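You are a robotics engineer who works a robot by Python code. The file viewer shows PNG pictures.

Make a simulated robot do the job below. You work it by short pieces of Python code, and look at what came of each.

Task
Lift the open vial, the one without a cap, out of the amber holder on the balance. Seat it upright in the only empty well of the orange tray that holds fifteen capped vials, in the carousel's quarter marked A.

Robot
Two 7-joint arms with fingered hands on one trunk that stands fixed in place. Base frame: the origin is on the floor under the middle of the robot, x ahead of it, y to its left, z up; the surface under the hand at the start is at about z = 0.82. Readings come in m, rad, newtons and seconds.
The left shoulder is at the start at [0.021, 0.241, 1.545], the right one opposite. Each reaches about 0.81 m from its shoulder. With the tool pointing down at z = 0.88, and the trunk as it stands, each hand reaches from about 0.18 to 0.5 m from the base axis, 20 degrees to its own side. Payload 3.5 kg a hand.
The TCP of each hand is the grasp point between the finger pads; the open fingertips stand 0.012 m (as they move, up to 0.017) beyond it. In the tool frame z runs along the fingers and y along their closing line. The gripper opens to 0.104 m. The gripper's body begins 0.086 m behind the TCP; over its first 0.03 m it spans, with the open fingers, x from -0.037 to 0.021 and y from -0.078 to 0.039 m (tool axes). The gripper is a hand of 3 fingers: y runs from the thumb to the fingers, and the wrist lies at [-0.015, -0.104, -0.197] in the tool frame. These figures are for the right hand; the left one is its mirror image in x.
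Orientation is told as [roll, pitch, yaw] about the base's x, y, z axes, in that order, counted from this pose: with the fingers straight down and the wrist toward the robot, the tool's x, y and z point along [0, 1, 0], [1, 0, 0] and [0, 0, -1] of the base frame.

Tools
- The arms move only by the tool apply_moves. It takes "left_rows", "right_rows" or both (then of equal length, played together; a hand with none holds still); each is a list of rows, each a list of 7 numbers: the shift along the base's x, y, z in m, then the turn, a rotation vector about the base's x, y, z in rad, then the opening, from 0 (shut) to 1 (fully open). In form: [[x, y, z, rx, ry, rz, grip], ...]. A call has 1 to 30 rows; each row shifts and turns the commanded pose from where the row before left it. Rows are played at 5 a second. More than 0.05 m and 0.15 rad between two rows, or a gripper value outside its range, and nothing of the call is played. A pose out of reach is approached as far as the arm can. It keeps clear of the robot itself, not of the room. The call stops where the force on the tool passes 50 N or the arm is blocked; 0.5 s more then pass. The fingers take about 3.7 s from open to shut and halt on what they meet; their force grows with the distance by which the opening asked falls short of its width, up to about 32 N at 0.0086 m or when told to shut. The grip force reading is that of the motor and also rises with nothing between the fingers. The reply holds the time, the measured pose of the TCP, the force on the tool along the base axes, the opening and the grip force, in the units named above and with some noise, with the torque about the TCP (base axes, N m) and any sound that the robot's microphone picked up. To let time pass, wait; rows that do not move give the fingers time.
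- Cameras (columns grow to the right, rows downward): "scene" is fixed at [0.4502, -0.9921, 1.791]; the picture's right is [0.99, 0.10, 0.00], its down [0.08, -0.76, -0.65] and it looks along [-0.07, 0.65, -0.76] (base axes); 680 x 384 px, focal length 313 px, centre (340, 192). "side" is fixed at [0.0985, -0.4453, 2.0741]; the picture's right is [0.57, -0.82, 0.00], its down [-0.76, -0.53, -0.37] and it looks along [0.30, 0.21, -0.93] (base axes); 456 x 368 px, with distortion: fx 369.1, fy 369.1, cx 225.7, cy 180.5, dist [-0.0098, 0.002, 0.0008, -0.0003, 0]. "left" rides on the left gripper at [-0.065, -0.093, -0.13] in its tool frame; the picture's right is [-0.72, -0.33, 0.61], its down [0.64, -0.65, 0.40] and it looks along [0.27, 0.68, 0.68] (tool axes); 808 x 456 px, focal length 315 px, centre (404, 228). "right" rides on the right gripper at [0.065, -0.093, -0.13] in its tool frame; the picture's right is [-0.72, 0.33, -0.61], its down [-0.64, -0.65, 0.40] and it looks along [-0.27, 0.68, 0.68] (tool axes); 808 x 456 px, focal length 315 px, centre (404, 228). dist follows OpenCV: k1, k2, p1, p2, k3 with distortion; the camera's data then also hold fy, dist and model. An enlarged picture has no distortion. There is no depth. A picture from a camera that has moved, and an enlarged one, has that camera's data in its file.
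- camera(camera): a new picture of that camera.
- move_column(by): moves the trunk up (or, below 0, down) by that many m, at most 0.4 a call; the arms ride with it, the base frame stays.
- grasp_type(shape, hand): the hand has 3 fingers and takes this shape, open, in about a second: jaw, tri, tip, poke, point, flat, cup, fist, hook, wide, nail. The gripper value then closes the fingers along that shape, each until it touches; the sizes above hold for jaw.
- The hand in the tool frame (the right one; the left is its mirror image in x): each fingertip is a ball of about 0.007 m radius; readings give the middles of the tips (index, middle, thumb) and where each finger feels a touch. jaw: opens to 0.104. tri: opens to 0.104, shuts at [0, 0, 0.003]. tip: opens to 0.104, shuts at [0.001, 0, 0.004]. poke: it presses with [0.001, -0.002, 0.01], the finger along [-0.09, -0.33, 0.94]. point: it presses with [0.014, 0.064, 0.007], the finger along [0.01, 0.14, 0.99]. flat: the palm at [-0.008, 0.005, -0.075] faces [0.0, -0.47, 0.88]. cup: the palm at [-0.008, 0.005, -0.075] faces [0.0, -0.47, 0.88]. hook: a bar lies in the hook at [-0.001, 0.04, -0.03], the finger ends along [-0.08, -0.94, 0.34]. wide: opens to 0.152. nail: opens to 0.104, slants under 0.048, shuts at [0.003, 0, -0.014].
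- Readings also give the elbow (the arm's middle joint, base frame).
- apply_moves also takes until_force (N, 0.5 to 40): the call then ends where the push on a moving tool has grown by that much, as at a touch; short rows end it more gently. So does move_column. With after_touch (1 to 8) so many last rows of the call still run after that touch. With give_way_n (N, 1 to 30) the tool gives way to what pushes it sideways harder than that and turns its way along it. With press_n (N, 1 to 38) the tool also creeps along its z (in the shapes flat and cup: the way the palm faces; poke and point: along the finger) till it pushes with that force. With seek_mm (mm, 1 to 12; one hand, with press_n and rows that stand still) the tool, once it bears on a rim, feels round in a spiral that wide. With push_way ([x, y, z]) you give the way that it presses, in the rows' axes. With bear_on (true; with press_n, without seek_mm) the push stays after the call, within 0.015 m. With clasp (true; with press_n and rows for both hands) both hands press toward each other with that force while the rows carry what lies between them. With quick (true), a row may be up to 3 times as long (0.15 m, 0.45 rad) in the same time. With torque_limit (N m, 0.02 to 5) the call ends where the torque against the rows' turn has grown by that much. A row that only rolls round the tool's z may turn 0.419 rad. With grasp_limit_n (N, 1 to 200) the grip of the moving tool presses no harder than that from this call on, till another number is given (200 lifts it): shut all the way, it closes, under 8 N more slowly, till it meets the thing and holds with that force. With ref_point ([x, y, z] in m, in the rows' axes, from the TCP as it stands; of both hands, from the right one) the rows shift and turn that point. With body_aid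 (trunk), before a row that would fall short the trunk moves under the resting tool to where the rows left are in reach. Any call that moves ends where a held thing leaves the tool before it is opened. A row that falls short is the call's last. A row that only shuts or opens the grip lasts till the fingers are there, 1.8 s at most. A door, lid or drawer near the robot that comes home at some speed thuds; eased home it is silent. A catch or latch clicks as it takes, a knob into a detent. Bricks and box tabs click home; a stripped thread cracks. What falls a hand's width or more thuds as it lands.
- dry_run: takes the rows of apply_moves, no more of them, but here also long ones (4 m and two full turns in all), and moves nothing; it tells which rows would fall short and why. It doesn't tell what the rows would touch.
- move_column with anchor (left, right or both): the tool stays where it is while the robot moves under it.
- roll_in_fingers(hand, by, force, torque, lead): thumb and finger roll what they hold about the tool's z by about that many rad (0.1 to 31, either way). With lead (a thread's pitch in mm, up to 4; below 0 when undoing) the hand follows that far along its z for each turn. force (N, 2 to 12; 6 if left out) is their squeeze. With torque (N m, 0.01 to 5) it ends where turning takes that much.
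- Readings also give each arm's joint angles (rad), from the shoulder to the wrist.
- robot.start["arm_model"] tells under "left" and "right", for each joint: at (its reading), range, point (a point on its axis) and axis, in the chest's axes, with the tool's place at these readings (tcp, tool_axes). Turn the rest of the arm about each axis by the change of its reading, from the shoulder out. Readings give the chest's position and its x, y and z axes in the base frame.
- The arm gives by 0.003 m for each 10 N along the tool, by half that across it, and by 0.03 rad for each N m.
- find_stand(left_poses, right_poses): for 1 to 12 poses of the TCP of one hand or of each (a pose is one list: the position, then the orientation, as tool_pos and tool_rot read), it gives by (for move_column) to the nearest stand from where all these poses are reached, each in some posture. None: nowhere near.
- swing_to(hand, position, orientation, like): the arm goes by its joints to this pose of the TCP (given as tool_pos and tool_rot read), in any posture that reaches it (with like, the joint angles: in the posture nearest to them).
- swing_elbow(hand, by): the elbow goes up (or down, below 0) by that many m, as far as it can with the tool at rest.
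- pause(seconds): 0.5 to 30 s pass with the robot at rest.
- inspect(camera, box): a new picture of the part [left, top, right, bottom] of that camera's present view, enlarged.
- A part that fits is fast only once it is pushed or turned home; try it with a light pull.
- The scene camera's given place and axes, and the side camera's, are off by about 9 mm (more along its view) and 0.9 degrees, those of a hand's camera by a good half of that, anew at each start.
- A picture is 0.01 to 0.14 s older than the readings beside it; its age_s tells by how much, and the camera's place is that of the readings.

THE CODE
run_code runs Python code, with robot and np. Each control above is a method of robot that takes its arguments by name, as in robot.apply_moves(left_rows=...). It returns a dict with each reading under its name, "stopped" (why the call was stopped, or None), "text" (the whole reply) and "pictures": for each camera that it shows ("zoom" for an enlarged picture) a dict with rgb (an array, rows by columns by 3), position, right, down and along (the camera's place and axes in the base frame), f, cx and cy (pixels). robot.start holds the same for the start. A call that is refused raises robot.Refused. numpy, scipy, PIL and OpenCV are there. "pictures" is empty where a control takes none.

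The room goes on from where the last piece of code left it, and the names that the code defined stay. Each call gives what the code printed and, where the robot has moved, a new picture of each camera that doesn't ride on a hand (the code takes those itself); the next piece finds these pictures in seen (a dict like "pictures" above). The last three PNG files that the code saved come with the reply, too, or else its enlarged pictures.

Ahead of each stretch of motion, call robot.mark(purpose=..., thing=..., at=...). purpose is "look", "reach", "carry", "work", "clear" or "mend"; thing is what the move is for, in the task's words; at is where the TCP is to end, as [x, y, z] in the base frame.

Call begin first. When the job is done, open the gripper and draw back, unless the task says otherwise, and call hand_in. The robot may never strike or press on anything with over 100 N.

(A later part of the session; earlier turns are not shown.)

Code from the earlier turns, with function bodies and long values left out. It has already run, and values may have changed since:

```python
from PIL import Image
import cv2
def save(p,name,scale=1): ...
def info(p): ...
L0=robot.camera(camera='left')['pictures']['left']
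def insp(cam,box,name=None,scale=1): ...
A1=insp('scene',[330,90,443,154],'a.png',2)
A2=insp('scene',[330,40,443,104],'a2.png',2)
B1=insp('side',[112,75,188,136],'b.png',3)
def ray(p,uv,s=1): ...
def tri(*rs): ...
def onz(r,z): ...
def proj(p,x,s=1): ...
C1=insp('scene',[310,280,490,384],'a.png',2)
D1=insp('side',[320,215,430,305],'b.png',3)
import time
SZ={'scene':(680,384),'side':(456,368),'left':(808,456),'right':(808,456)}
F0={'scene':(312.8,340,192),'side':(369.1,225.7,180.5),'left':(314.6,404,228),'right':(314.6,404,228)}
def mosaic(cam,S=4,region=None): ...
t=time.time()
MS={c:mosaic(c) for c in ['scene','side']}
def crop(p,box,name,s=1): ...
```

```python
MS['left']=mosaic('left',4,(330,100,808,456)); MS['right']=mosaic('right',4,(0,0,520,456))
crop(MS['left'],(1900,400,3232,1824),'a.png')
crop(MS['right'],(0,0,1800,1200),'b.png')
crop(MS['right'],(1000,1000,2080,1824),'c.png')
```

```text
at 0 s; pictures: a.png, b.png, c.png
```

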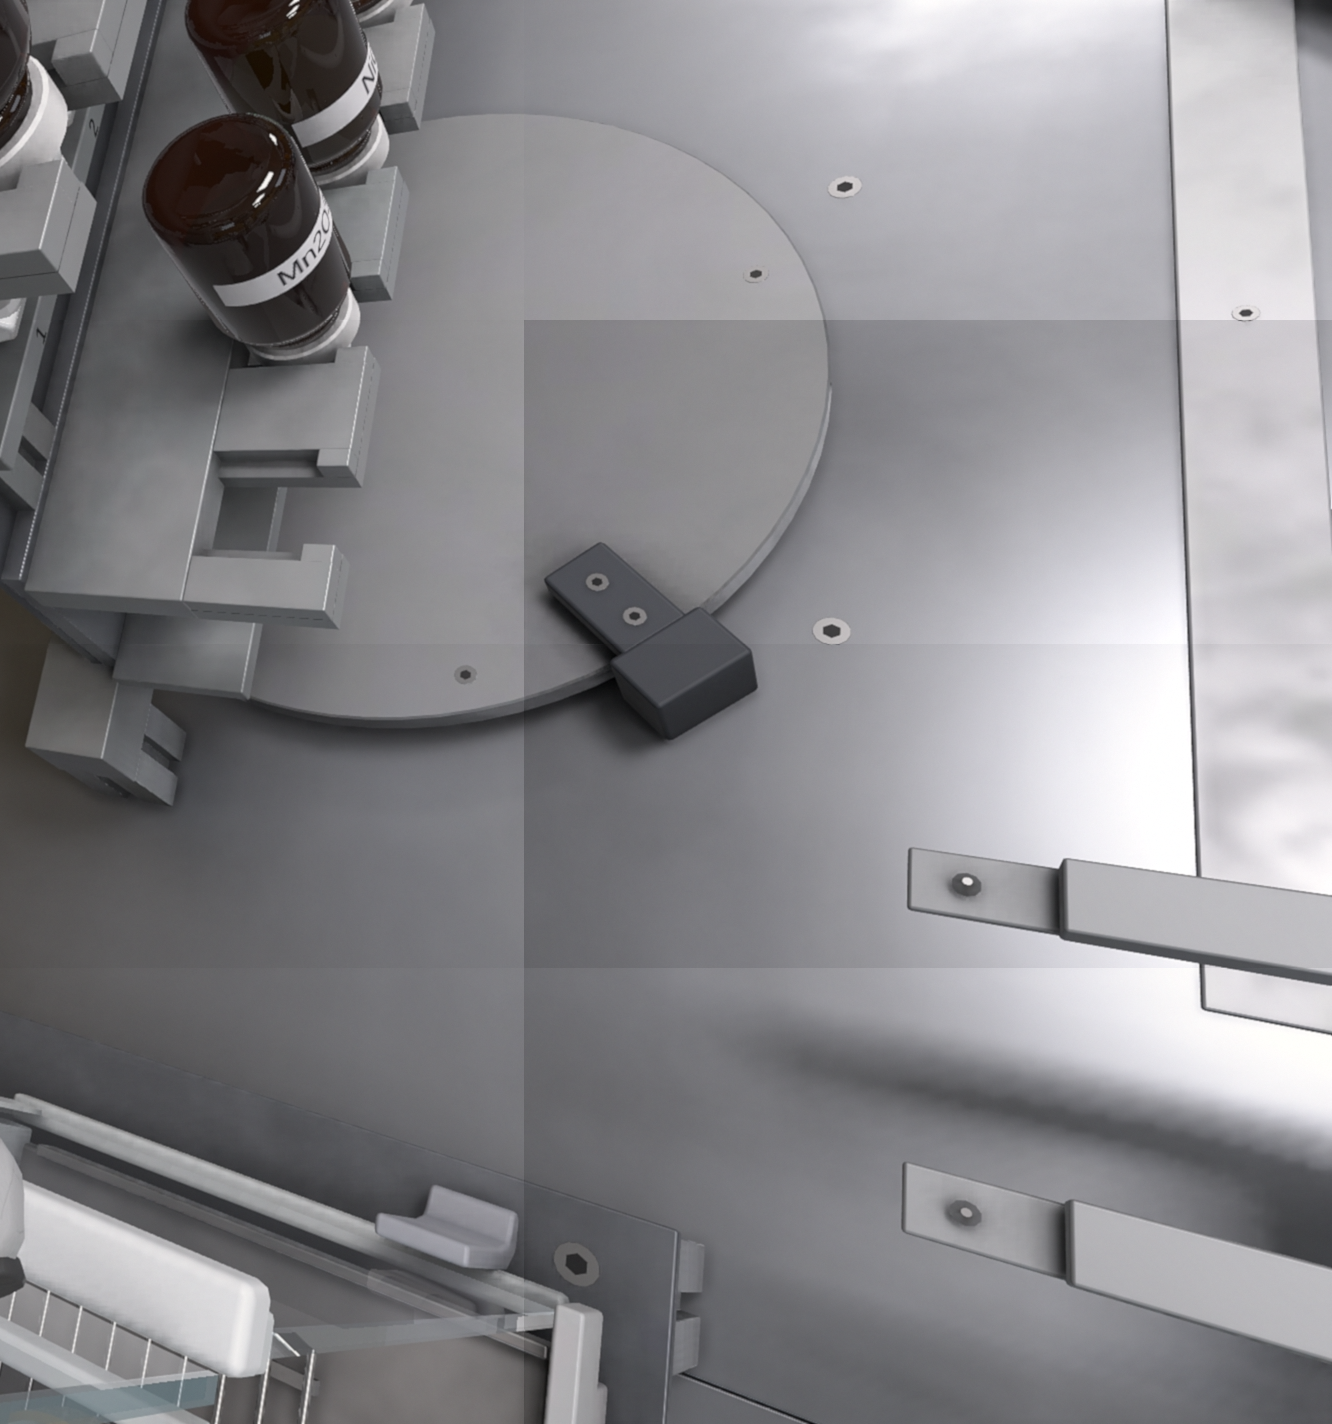

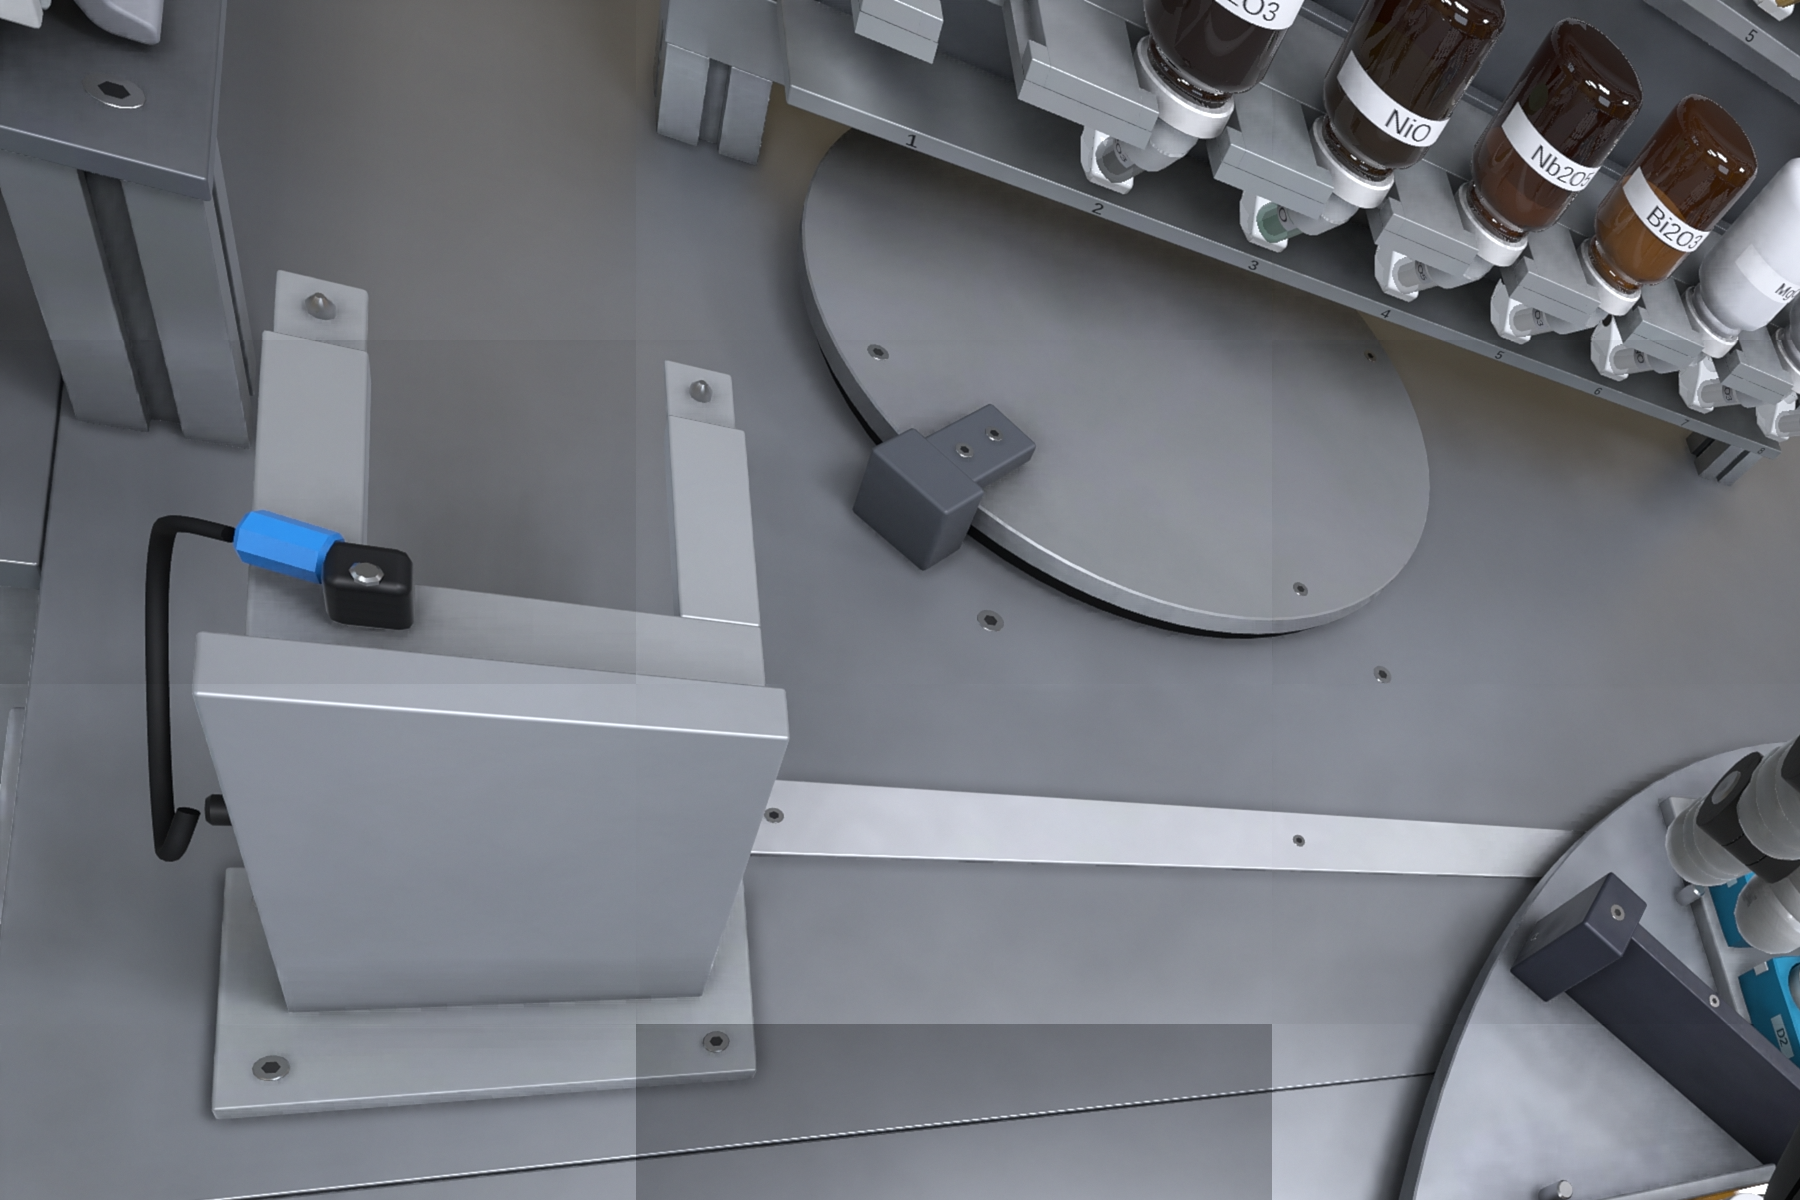

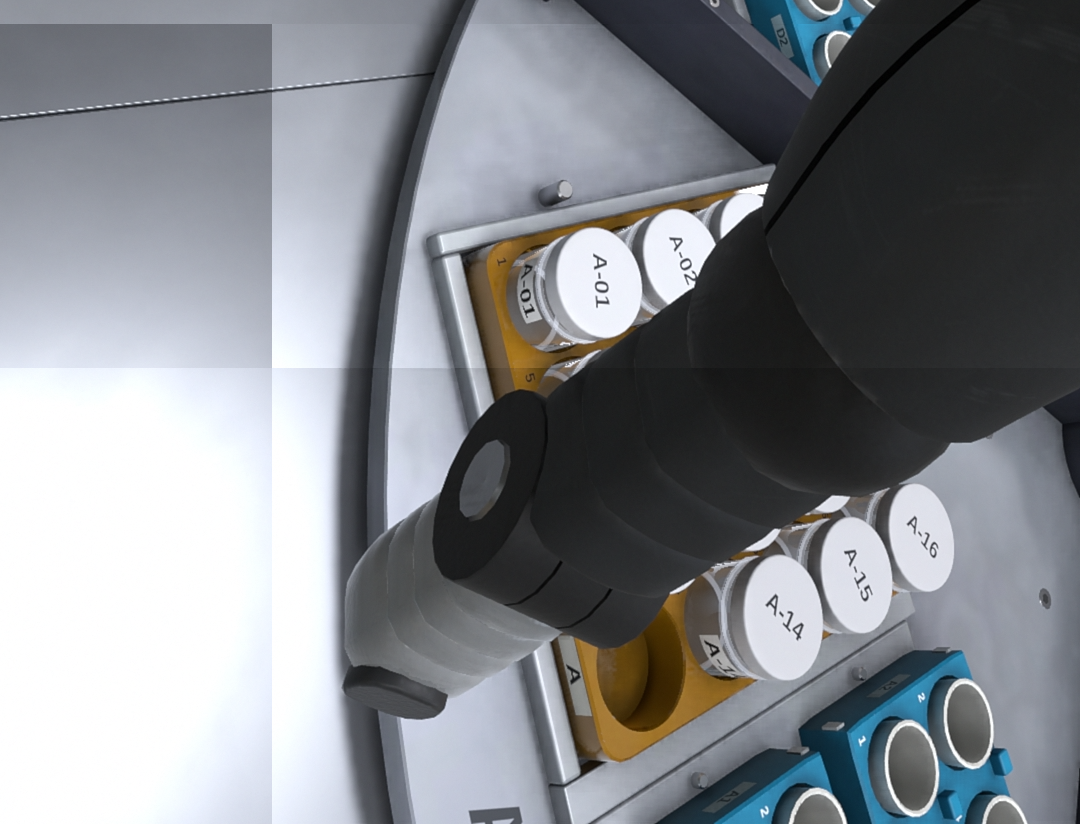

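```python
from scipy.spatial.transform import Rotation as Rot
from scipy.optimize import least_squares
R_0=np.array([[0,1,0],[1,0,0],[0,0,-1.]]).T
def toolR(rpy): return Rot.from_euler('xyz',rpy).as_matrix()@R_0
def rpy_of(R): return Rot.from_matrix(R@R_0.T).as_euler('xyz')
st=robot.start
V={}  # views
def addview(name,p,cam,rd=None,s=1,off=(0,0)):
    v=dict(p=p,cam=cam,s=s,off=np.array(off,float))
    if cam in('left','right'): v['R']=toolR(rd[cam+'_tool_rot'])
    V[name]=v
addview('sc',MS['scene'],'scene',off=(1000,0)); addview('sd',MS['side'],'side',off=(400,0))
addview('l0',MS['left'],'left',st,off=(1900,400)); addview('r0',MS['right'],'right',st)
addview('A1',A1,'scene',s=2);addview('A2',A2,'scene',s=2);addview('B1',B1,'side',s=3);addview('C1',C1,'scene',s=2);addview('D1',D1,'side',s=3)
addview('L0',L0,'left',st,s=2)
OBS={'s1':dict(sc=(528,603),sd=(369,555),l0=(576,1264),r0=(114,91)),
's2':dict(sc=(719,751),sd=(593,502),l0=(465,674),r0=(878,352)),
's3':dict(sc=(824,924),sd=(821,555),l0=(756,273),r0=(1300,589)),
's4':dict(sc=(666,855),sd=(662,623),l0=(831,631),r0=(990,620)),
's5':dict(sc=(853,1004),sd=(886,586),l0=(845,186),r0=(1382,675)),
's6':dict(sc=(700,1013),sd=(835,709),l0=(1246,313),r0=(1299,840)),
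's7':dict(sc=(518,852),sd=(586,747),r0=(774,815)),
's8':dict(sc=(703,786),sd=(636,547),l0=(634,616),r0=(964,450)),
's9':dict(sc=(724,788),sd=(648,531),l0=(597,581),r0=(995,434)),
's10':dict(sc=(354,813),sd=(456,872),r0=(271,1068)),
's11':dict(sc=(428,883),sd=(580,851),r0=(716,1042)),
's12':dict(sc=(770,1110),sd=(1017,735),r0=(1617,912)),
's13':dict(sc=(244,855),sd=(436,1008),r0=(64,1492)),
's14':dict(A1=(101,330),sd=(27,602)),'s15':dict(A1=(184,288),sd=(23,558)),
'gFL':dict(A1=(394,307),B1=(391,932)),'gFR':dict(A1=(665,489),B1=(1136,821)),'gBR':dict(A1=(876,370),B1=(1067,345)),
'c01':dict(C1=(568,121),D1=(355,286),r0=(1598,1283)),
'c14':dict(C1=(365,497),D1=(740,857),r0=(1783,1618)),
'c15':dict(C1=(463,621),D1=(938,819),r0=(1856,1575)),
'c04':dict(C1=(871,440),D1=(925,185)),'c09':dict(C1=(375,290),D1=(475,685)),'c10':dict(C1=(470,400),D1=(672,648)),
'bs':dict(C1=(1078,611),D1=(1217,90)),
'bs2':dict(C1=(1017,154),sd=(1094,781),r0=(1714,1000)),
}
def tipw(rd,h,i): return np.array(rd[h+'_tool_pos'])+toolR(rd[h+'_tool_rot'])@np.array(rd[h+'_fingertips'][i])
KN=[(tipw(st,'left',2),'A2',(787,192),.0015),(tipw(st,'left',0),'A2',(1238,222),.0015),(tipw(st,'left',2),'sd',(313,251),.0015),(tipw(st,'left',0),'sd',(436,131),.0015),
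(tipw(st,'right',2),'sc',(227,675),.0015),(tipw(st,'right',1),'sc',(412,701),.0015),
(tipw(st,'right',0),'r0',(1708,845),.001),(tipw(st,'right',1),'r0',(1778,912),.001),
(tipw(st,'left',0),'L0',(781,415),.001),(tipw(st,'left',1),'L0',(745,450),.001)]
LEVEL=[['s4','s5','s13'],['s6','s7'],['s2','s3'],['s1','s14','s15'],['c01','c14','c15','c04','c09','c10'],['gFL','gFR','gBR']]
CAMS=['scene','side','left','right']
COR={c:np.zeros(6) for c in CAMS}
def fix(p,cam,cor=None):
    c=(cor or COR)[cam]
    Rc=np.array([p['right'],p['down'],p['along']]).T
    R2=Rc@Rot.from_rotvec(c[3:]).as_matrix()
    q=dict(p);q['position']=np.array(p['position'])+Rc@c[:3];q['right'],q['down'],q['along']=R2.T
    return q
def vray(vn,uv,cor=None):
    v=V[vn];return ray(fix(v['p'],v['cam'],cor),np.array(uv)+0.5+v['off'],v['s'])
def vproj(vn,x):
    v=V[vn];return proj(fix(v['p'],v['cam']),x,v['s'])-v['off']-0.5
def T(**k): return tri(*[vray(a,b) for a,b in k.items()])
def BA():
    global COR,PT
    names=list(OBS);x0=np.concatenate([np.concatenate([COR[c] for c in CAMS])]+[T(**OBS[n])[0] for n in names])
    def res(x):
        cor={c:x[6*i:6*i+6] for i,c in enumerate(CAMS)};P=dict(zip(names,x[24:].reshape(-1,3)));r=[]
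        FX={k:fix(v['p'],v['cam'],cor) for k,v in V.items()}
        def rr(vn,uv): return ray(FX[vn],np.array(uv)+0.5+V[vn]['off'],V[vn]['s'])
        for c in CAMS:
            k=1 if c in('scene','side') else .55
            r+=list(cor[c][:3]/(np.array([.006,.006,.01])*k))+list(cor[c][3:]/(.011*k))
        for n in names:
            for vn,uv in OBS[n].items():
                o,d=rr(vn,uv);r+=list(np.cross(P[n]-o,d)/.0006)
        for X,vn,uv,sg in KN:
            o,d=rr(vn,uv);r+=list(np.cross(X-o,d)/sg)
        for g in LEVEL:
            z=np.array([P[n][2] for n in g]);r+=list((z-z.mean())/.0005)
        return np.array(r)
    s=least_squares(res,x0,x_scale=.01)
    COR={c:s.x[6*i:6*i+6] for i,c in enumerate(CAMS)};PT=dict(zip(names,s.x[24:].reshape(-1,3)))
    print('cost',2*s.cost,COR)
    for n in names: print(n,PT[n],T(**OBS[n])[1])
    for X,vn,uv,sg in KN: print(vn,uv,vproj(vn,X))
BA()
```

```text
cost 44.322334610393 {'scene': array([-0.0069, -0.004 , -0.0096,  0.0153,  0.0089,  0.0097]), 'side': array([ 0.0004, -0.0047,  0.0002, -0.0012, -0.0009, -0.0016]), 'left': array([ 0.    ,  0.0058,  0.0053,  0.0025, -0.0056, -0.0156]), 'right': array([-0.0046,  0.0032,  0.0047, -0.0033, -0.0054, -0.0067])}
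s1 [ 0.5287 -0.0045  0.946 ] [0.0011, 0.0006, 0.0001, 0.0005]
s2 [ 0.7321 -0.1076  0.8511] [0.0004, 0.0003, 0.0003, 0.0002]
s3 [ 0.8068 -0.3135  0.8509] [0.0002, 0.0004, 0.0003, 0.0001]
s4 [ 0.6763 -0.2239  0.8213] [0.0002, 0.0004, 0.0002, 0.0002]
s5 [ 0.8309 -0.3773  0.8211] [0.0001, 0.0001, 0.0002, 0.0002]
s6 [ 0.6929 -0.4012  0.8243] [0.0001, 0.0003, 0.0001, 0.0003]
s7 [ 0.531  -0.2355  0.8243] [0.0002, 0.0002, 0.0001]
s8 [ 0.7074 -0.1703  0.8667] [0.0, 0.0003, 0.0001, 0.0002]
s9 [ 0.7277 -0.1708  0.8667] [0.0001, 0.0003, 0.0001, 0.0002]
s10 [ 0.3665 -0.2088  0.8337] [0.0002, 0.0001, 0.0003]
s11 [ 0.4449 -0.2866  0.8317] [0.0001, 0.0002, 0.0003]
s12 [ 0.7127 -0.5409  0.9236] [0.0001, 0.0004, 0.0003]
s13 [ 0.2629 -0.262   0.8213] [0.0003, 0.0004, 0.0002]
s14 [0.3265 0.2071 0.9463] [0.0, 0.0]
s15 [0.356  0.238  0.9462] [0.0002, 0.0002]
gFL [0.4377 0.1686 0.9911] [0.0002, 0.0002]
gFR [0.5362 0.0693 0.9912] [0.0001, 0.0001]
gBR [0.6123 0.1455 0.9912] [0.0001, 0.0001]
c01 [ 0.5397 -0.6136  0.9197] [0.0002, 0.0001, 0.0002]
c14 [ 0.4677 -0.7578  0.9198] [0.0002, 0.0001, 0.0002]
c15 [ 0.5036 -0.7938  0.9198] [0.0002, 0.0002, 0.0]
c04 [ 0.6478 -0.722   0.9197] [0.0, 0.0]
c09 [ 0.4676 -0.6855  0.9197] [0.0001, 0.0001]
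c10 [ 0.5039 -0.7215  0.9197] [0.0001, 0.0001]
bs [ 0.7126 -0.7724  0.9231] [0.0001, 0.0001]
bs2 [ 0.7128 -0.6124  0.9233] [0.0001, 0.0, 0.0001]
A2 (787, 192) [788.0481 190.7981]
A2 (1238, 222) [1237.4981  225.2314]
sd (313, 251) [314.9172 248.1622]
sd (436, 131) [434.523  131.5366]
sc (227, 675) [227.7867 675.6285]
sc (412, 701) [410.3526 700.7492]
r0 (1708, 845) [1710.7474  848.3385]
r0 (1778, 912) [1776.5251  910.1488]
L0 (781, 415) [781.1972 417.8375]
L0 (745, 450) [745.0741 451.3764]
at 0 s; pictures: none, as the robot has not moved
```

```python
Bm=Rot.from_euler('z',np.pi/4).as_matrix()   # bench->base
def tb(x): return np.array(x)@Bm
def fb(x): return np.array(x)@Bm.T
def show(n,**k):
    x,e=T(**k);print(n,tb(x),e);return x
show('forkL tip',A2=(396,562),B1=(476,628));show('forkR tip',A2=(482,614),B1=(728,594))
show('fork backL',A2=(547,478),B1=(399,244));show('fork backR',A2=(659,543),B1=(714,199))
show('holder',A1=(645,243),B1=(697,515));show('vial',A1=(659,132),B1=(660,385))
show('railR',A2=(708,445),B1=(1198,165))
show('cone tip',A1=(679,198),B1=(864,466))
show('cone arm front',A1=(686,90),B1=(826,340))
show('front wall top L',A1=(205,302),sd=(99,569));show('front wall top R',A1=(612,580),sd=(353,530))
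show('railL',A2=(218,175),sd=(0,367))
show('house botR',A2=(785,600),B1=(815,220));show('house R back',A2=(903,545),B1=(945,115))
show('roof R',sc=(572,106),sd=(268,162))
for n in ['gFL','gFR','gBR','c01','c09','c10','c14','s1']: print(n,tb(PT[n]))
show('stand top R',sc=(452,736),sd=(582,756),r0=(787,738));show('stand top L',sd=(449,778),r0=(196,693))
show('stand sensor',sd=(470,724),r0=(366,572))
show('pinL',sc=(503,641),sd=(434,620),l0=(966,1212))
show('well',C1=(270,412),D1=(488,908))
A3=insp('scene',[360,85,410,125],'a.png',2);addview('A3',A3,'scene',s=2)
im=Image.fromarray(A3['rgb']).crop((240,40,440,290)).resize((1000,1250),Image.LANCZOS);im.save('a.png');addview('A3c',A3,'scene',s=5,off=(1200,200))
```

```text
forkL tip [ 0.3692 -0.241   1.1736] [0.0005, 0.0005]
forkR tip [ 0.3684 -0.2811  1.174 ] [0.0007, 0.0007]
fork backL [ 0.4425 -0.2349  1.1743] [0.0005, 0.0005]
fork backR [ 0.4426 -0.2861  1.1738] [0.0005, 0.0005]
holder [ 0.4821 -0.2605  1.0316] [0.0002, 0.0002]
vial [ 0.4789 -0.2626  1.0782] [0.001, 0.001]
railR [ 0.3658 -0.3669  1.2672] [0.0001, 0.0001]
cone tip [ 0.4544 -0.2966  1.0796] [0.0007, 0.0007]
cone arm front [ 0.4509 -0.2967  1.1221] [0.0006, 0.0006]
front wall top L [ 0.3642 -0.1596  1.0056] [0.0003, 0.0003]
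front wall top R [ 0.3625 -0.368   1.0087] [0.0001, 0.0001]
railL [ 0.3653 -0.1632  1.2735] [0.0047, 0.0047]
house botR [ 0.4721 -0.3037  1.1434] [0.0115, 0.0115]
house R back [ 0.4791 -0.3333  1.1687] [0.0197, 0.0197]
roof R [ 0.3645 -0.3602  1.4261] [0.0003, 0.0003]
gFL [ 0.4288 -0.1903  0.9911]
gFR [ 0.4282 -0.3302  0.9912]
gBR [ 0.5358 -0.3301  0.9912]
c01 [-0.0523 -0.8155  0.9197]
c09 [-0.1541 -0.8153  0.9197]
c10 [-0.1539 -0.8665  0.9197]
c14 [-0.2052 -0.8665  0.9198]
s1 [ 0.3707 -0.377   0.946 ]
stand top R [ 0.1316 -0.5137  1.0213] [0.0004, 0.0007, 0.0007]
stand top L [ 0.132  -0.4104  1.0204] [0.0002, 0.0002]
stand sensor [ 0.1797 -0.4341  1.0022] [0.0002, 0.0002]
pinL [ 0.2869 -0.4219  0.9735] [0.0001, 0.0003, 0.0002]
well [-0.2049 -0.8152  0.8834] [0.0, 0.0]
at 0 s; pictures: a.png
```

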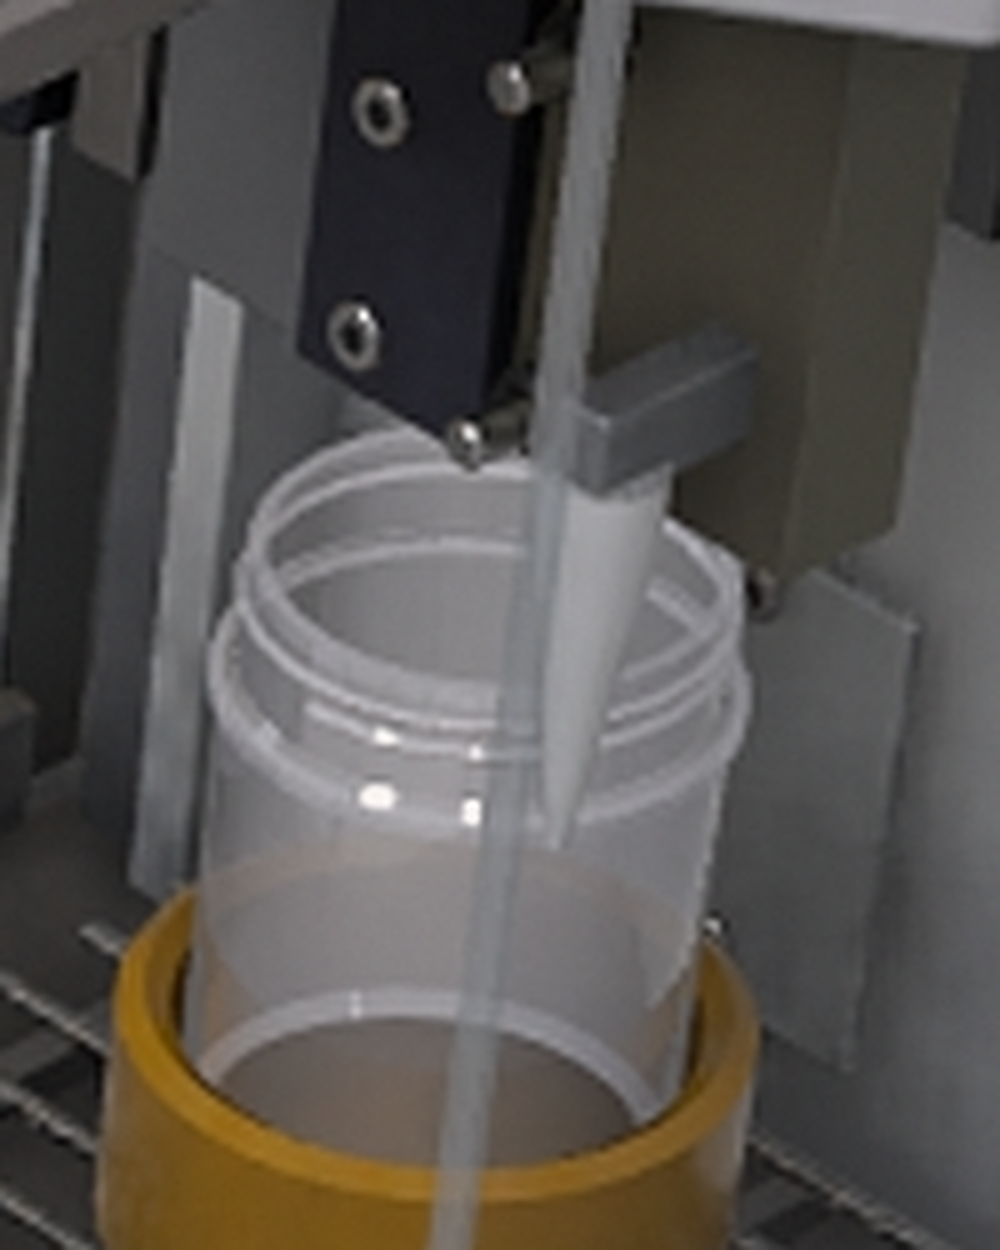

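```python
def circ(c,r,n=72):
    a=np.linspace(0,2*np.pi,n);return np.array(c)+np.c_[r*np.cos(a),r*np.sin(a),0*a]
def overlay(vn,pts,name,box=None):
    v=V[vn];im=Image.fromarray(np.asarray(v['p']['rgb']).astype(np.uint8));s=v['s']
    im=im.resize((int(im.width*s),int(im.height*s)),Image.LANCZOS);o=v['off'].astype(int)
    im=im.crop((o[0],o[1],o[0]+box[0],o[1]+box[1])) if box else im.crop((o[0],o[1],im.width,im.height))
    a=np.array(im);cols=[(255,0,0),(0,255,0),(0,120,255),(255,255,0),(255,0,255),(0,255,255)]
    for i,P in enumerate(pts):
        for q in np.atleast_2d(vproj(vn,P)): cv2.circle(a,(int(round(q[0])),int(round(q[1]))),2,cols[i%6],-1)
    Image.fromarray(a).save(name)
def fitcirc(obs,x0,fixxy=None):
    def res(x):
        r=[]
        for vn,L in obs.items():
            for uv in L: r.append(np.linalg.norm(onz(vray(vn,uv),x[2])[:2]-x[:2])-x[3])
        if fixxy is not None: r+=list((x[:2]-fixxy[:2])*1.)
        return r
    s=least_squares(res,x0,x_scale=.01);print(tb(s.x[:3]),s.x[3].round(4),np.abs(s.fun).max().round(4));return s.x
vc=fb([.4821,-.2605,1.03])
h=fitcirc({'A3c':[(115,1010),(140,940),(190,888),(160,1105),(280,1178),(400,1200),(540,1192),(680,1140),(757,1040),(735,965)],'B1':[(543,520),(556,575),(610,625),(700,643),(790,617),(843,560),(853,500),(835,445)]},[*vc,.028])
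rim=fitcirc({'A3c':[(245,560),(280,487),(380,432),(290,650),(400,700),(490,710),(620,695),(720,635),(735,575),(690,520)],'B1':[(533,400),(560,445),(610,472),(670,476),(760,420),(780,375)]},[*vc[:2],1.078,.02],h)
fl=fitcirc({'A3c':[(208,665),(240,745),(330,805),(470,833),(620,812),(720,755),(750,690)],'B1':[(532,430),(555,475),(600,508),(660,518),(770,470),(797,410)]},[*vc[:2],1.07,.02],h)
bot=fitcirc({'A3c':[(197,1075),(260,1025),(355,993),(440,985),(560,1010),(660,1105)],'B1':[(592,540),(605,495),(635,468),(800,480),(822,530)]},[*vc[:2],1.01,.02],h)
def linedist(vn,uv,c):
    o,d=vray(vn,uv);n=np.cross(d,[0,0,1]);n/=np.linalg.norm(n);return (c-o)@n
for uv in [(200,860),(190,1000),(722,830),(700,990)]: print('side',linedist('A3c',uv,h[:3]))
show('blue screw low',A3c=(355,335),B1=(617,363));show('blue screw up',A3c=(380,112),B1=(617,363))
show('blue BL',A3c=(297,352),B1=(578,380))
show('pin low',A3c=(467,442),B1=(745,368));show('pin up',A3c=(508,88),B1=(745,368))
show('olive BR',A3c=(785,585),B1=(862,316));show('olive BRB',A3c=(893,528),B1=(882,310))
show('cone tip',A3c=(556,848),B1=(864,468));show('conearm TR',A3c=(605,422),B1=(846,336));show('conearm back',A3c=(755,345),B1=(831,253))
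overlay('A3c',[circ(x[:3],x[3]) for x in (h,rim,fl,bot)],'a.png',(1000,1250))
overlay('B1',[circ(x[:3],x[3]) for x in (h,rim,fl,bot)],'b.png')
```

```text
[ 0.4818 -0.261   1.0318] 0.0283 0.0009
[ 0.4811 -0.2613  1.0771] 0.0216 0.0014
[ 0.4816 -0.2611  1.0662] 0.0236 0.0006
[ 0.4835 -0.2604  1.0195] 0.0216 0.0016
side 0.021929545927998072
side 0.021480414459786386
side -0.022943886900073235
side -0.0229491492842983
blue screw low [ 0.4638 -0.2587  1.1056] [0.0, 0.0]
blue screw up [ 0.4517 -0.2638  1.1303] [0.0052, 0.0052]
blue BL [ 0.4657 -0.2509  1.0996] [0.0002, 0.0002]
pin low [ 0.4552 -0.2807  1.1097] [0.0007, 0.0007]
pin up [ 0.4369 -0.2878  1.1478] [0.0075, 0.0075]
olive BR [ 0.4721 -0.3013  1.0985] [0.0007, 0.0007]
olive BRB [ 0.4734 -0.3068  1.1037] [0.0046, 0.0046]
cone tip [ 0.4541 -0.2962  1.0785] [0.0001, 0.0001]
conearm TR [ 0.4496 -0.2999  1.1229] [0.0003, 0.0003]
conearm back [ 0.4675 -0.2993  1.1224] [0.0001, 0.0001]
at 0 s; pictures: a.png, b.png
```

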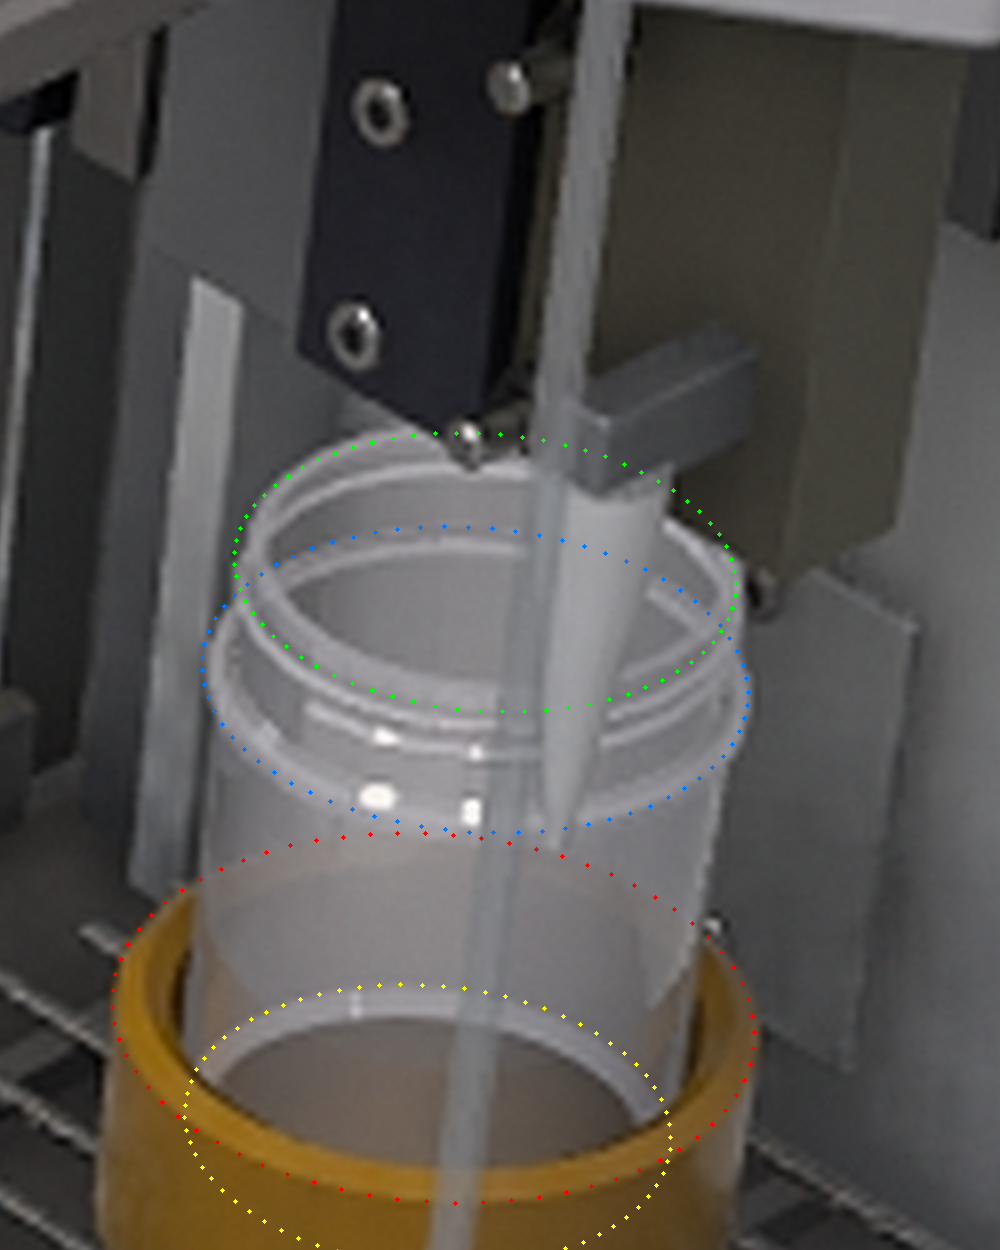

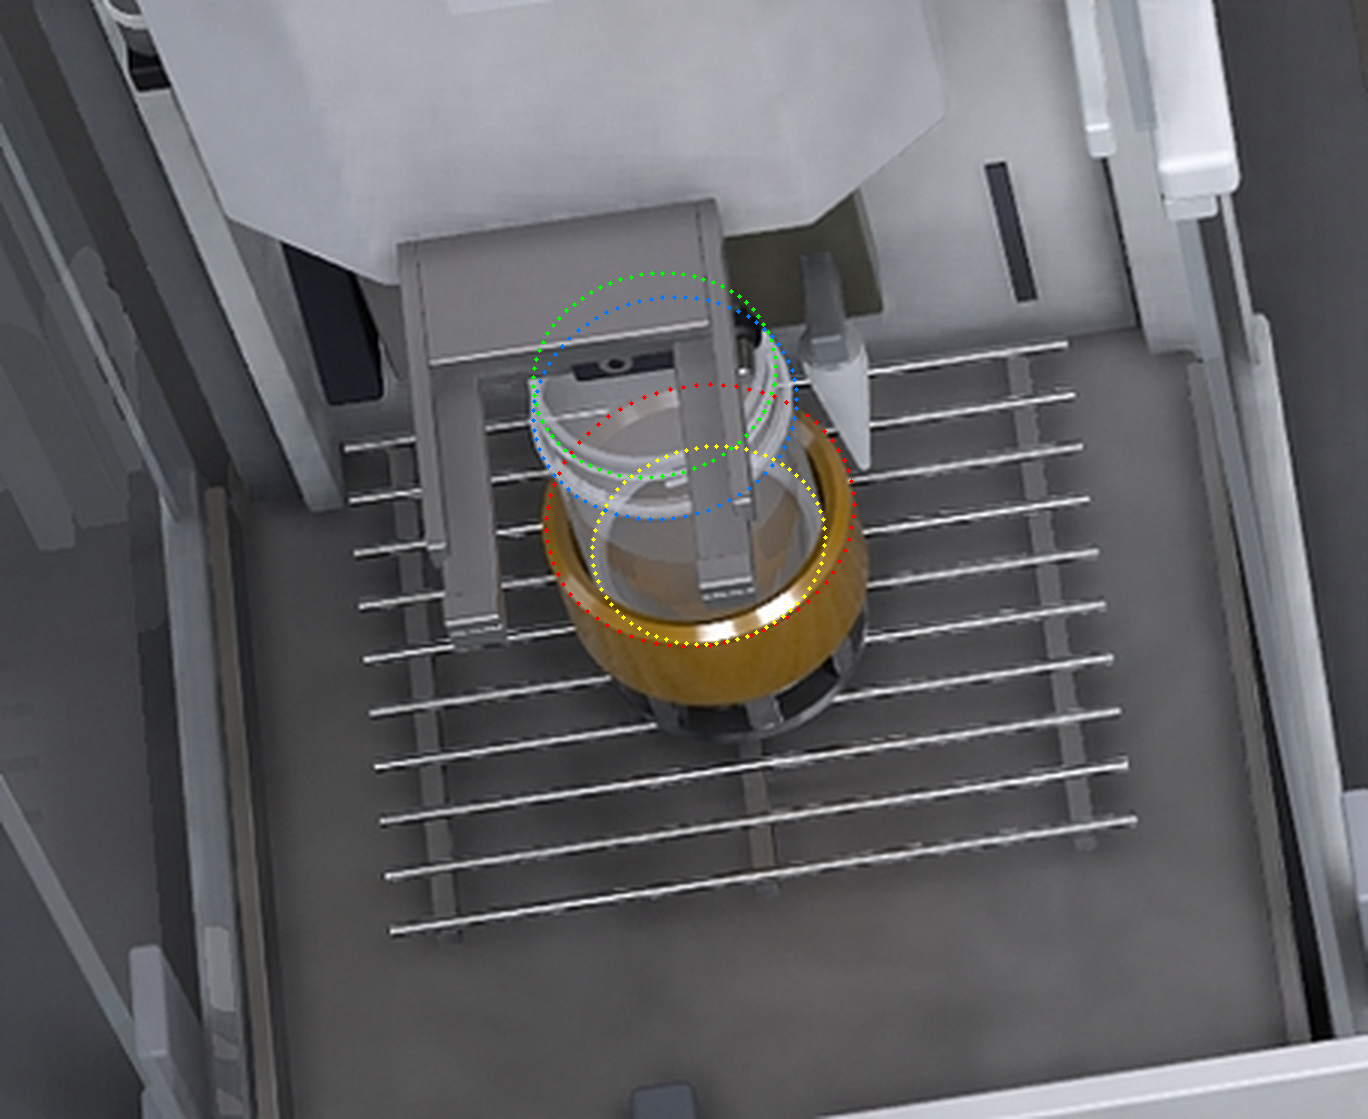

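```python
wc=fb([-.205,-.8153,.8834])
wt=fitcirc({'C1':[(206,412),(222,368),(270,345),(310,362),(334,412),(225,460),(270,479)],'D1':[(393,900),(415,840),(480,809),(550,840),(584,915),(560,980),(497,1006),(425,975)]},[*wc,.023])
wb=fitcirc({'C1':[(212,412),(232,380),(272,366),(305,378),(329,410)],'D1':[(480,840),(520,865),(547,910),(549,955),(530,992)]},[*wc[:2],.86,.023],wt)
cp=fitcirc({'C1':[(299,497),(365,426),(431,497),(365,568)],'D1':[(644,850),(735,756),(837,865),(745,957)]},[*PT['c14'],.023])
overlay('D1',[circ(x[:3],x[3],36) for x in (wt,wb,cp)],'b.png');overlay('C1',[circ(x[:3],x[3],36) for x in (wt,wb,cp)],'a.png')
def RR(psi,p,roll=0):
    psi,p=np.radians([psi,p]);z=np.array([np.cos(p)*np.cos(psi),np.cos(p)*np.sin(psi),-np.sin(p)]);y=np.array([np.sin(psi),-np.cos(psi),0]);return np.c_[np.cross(y,z),y,z]@Rot.from_euler('z',np.radians(roll)).as_matrix()
def pose(x,R): return [float(a) for a in (*x,*rpy_of(R))]
for p in (15,25,35):
    g=pose([*h[:2],1.05],RR(68,p));w=pose([*wt[:2],.893],RR(0,p))
    print(p,robot.find_stand(right_poses=[g])['text'],robot.find_stand(right_poses=[g,w])['text'])
crop(MS['side'],(0,0,900,900),'c.png',1.3)
```

```text
[-0.2049 -0.8151  0.8841] 0.0239 0.0006
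[-0.2053 -0.8149  0.8588] 0.0238 0.0023
[-0.2049 -0.8663  0.9209] 0.0235 0.0005
15 by: -0.3 by: -0.5
25 by: -0.3 by: -0.5
35 by: -0.2 by: -0.4
at 0 s; pictures: scene, side, b.png, a.png, c.png
```

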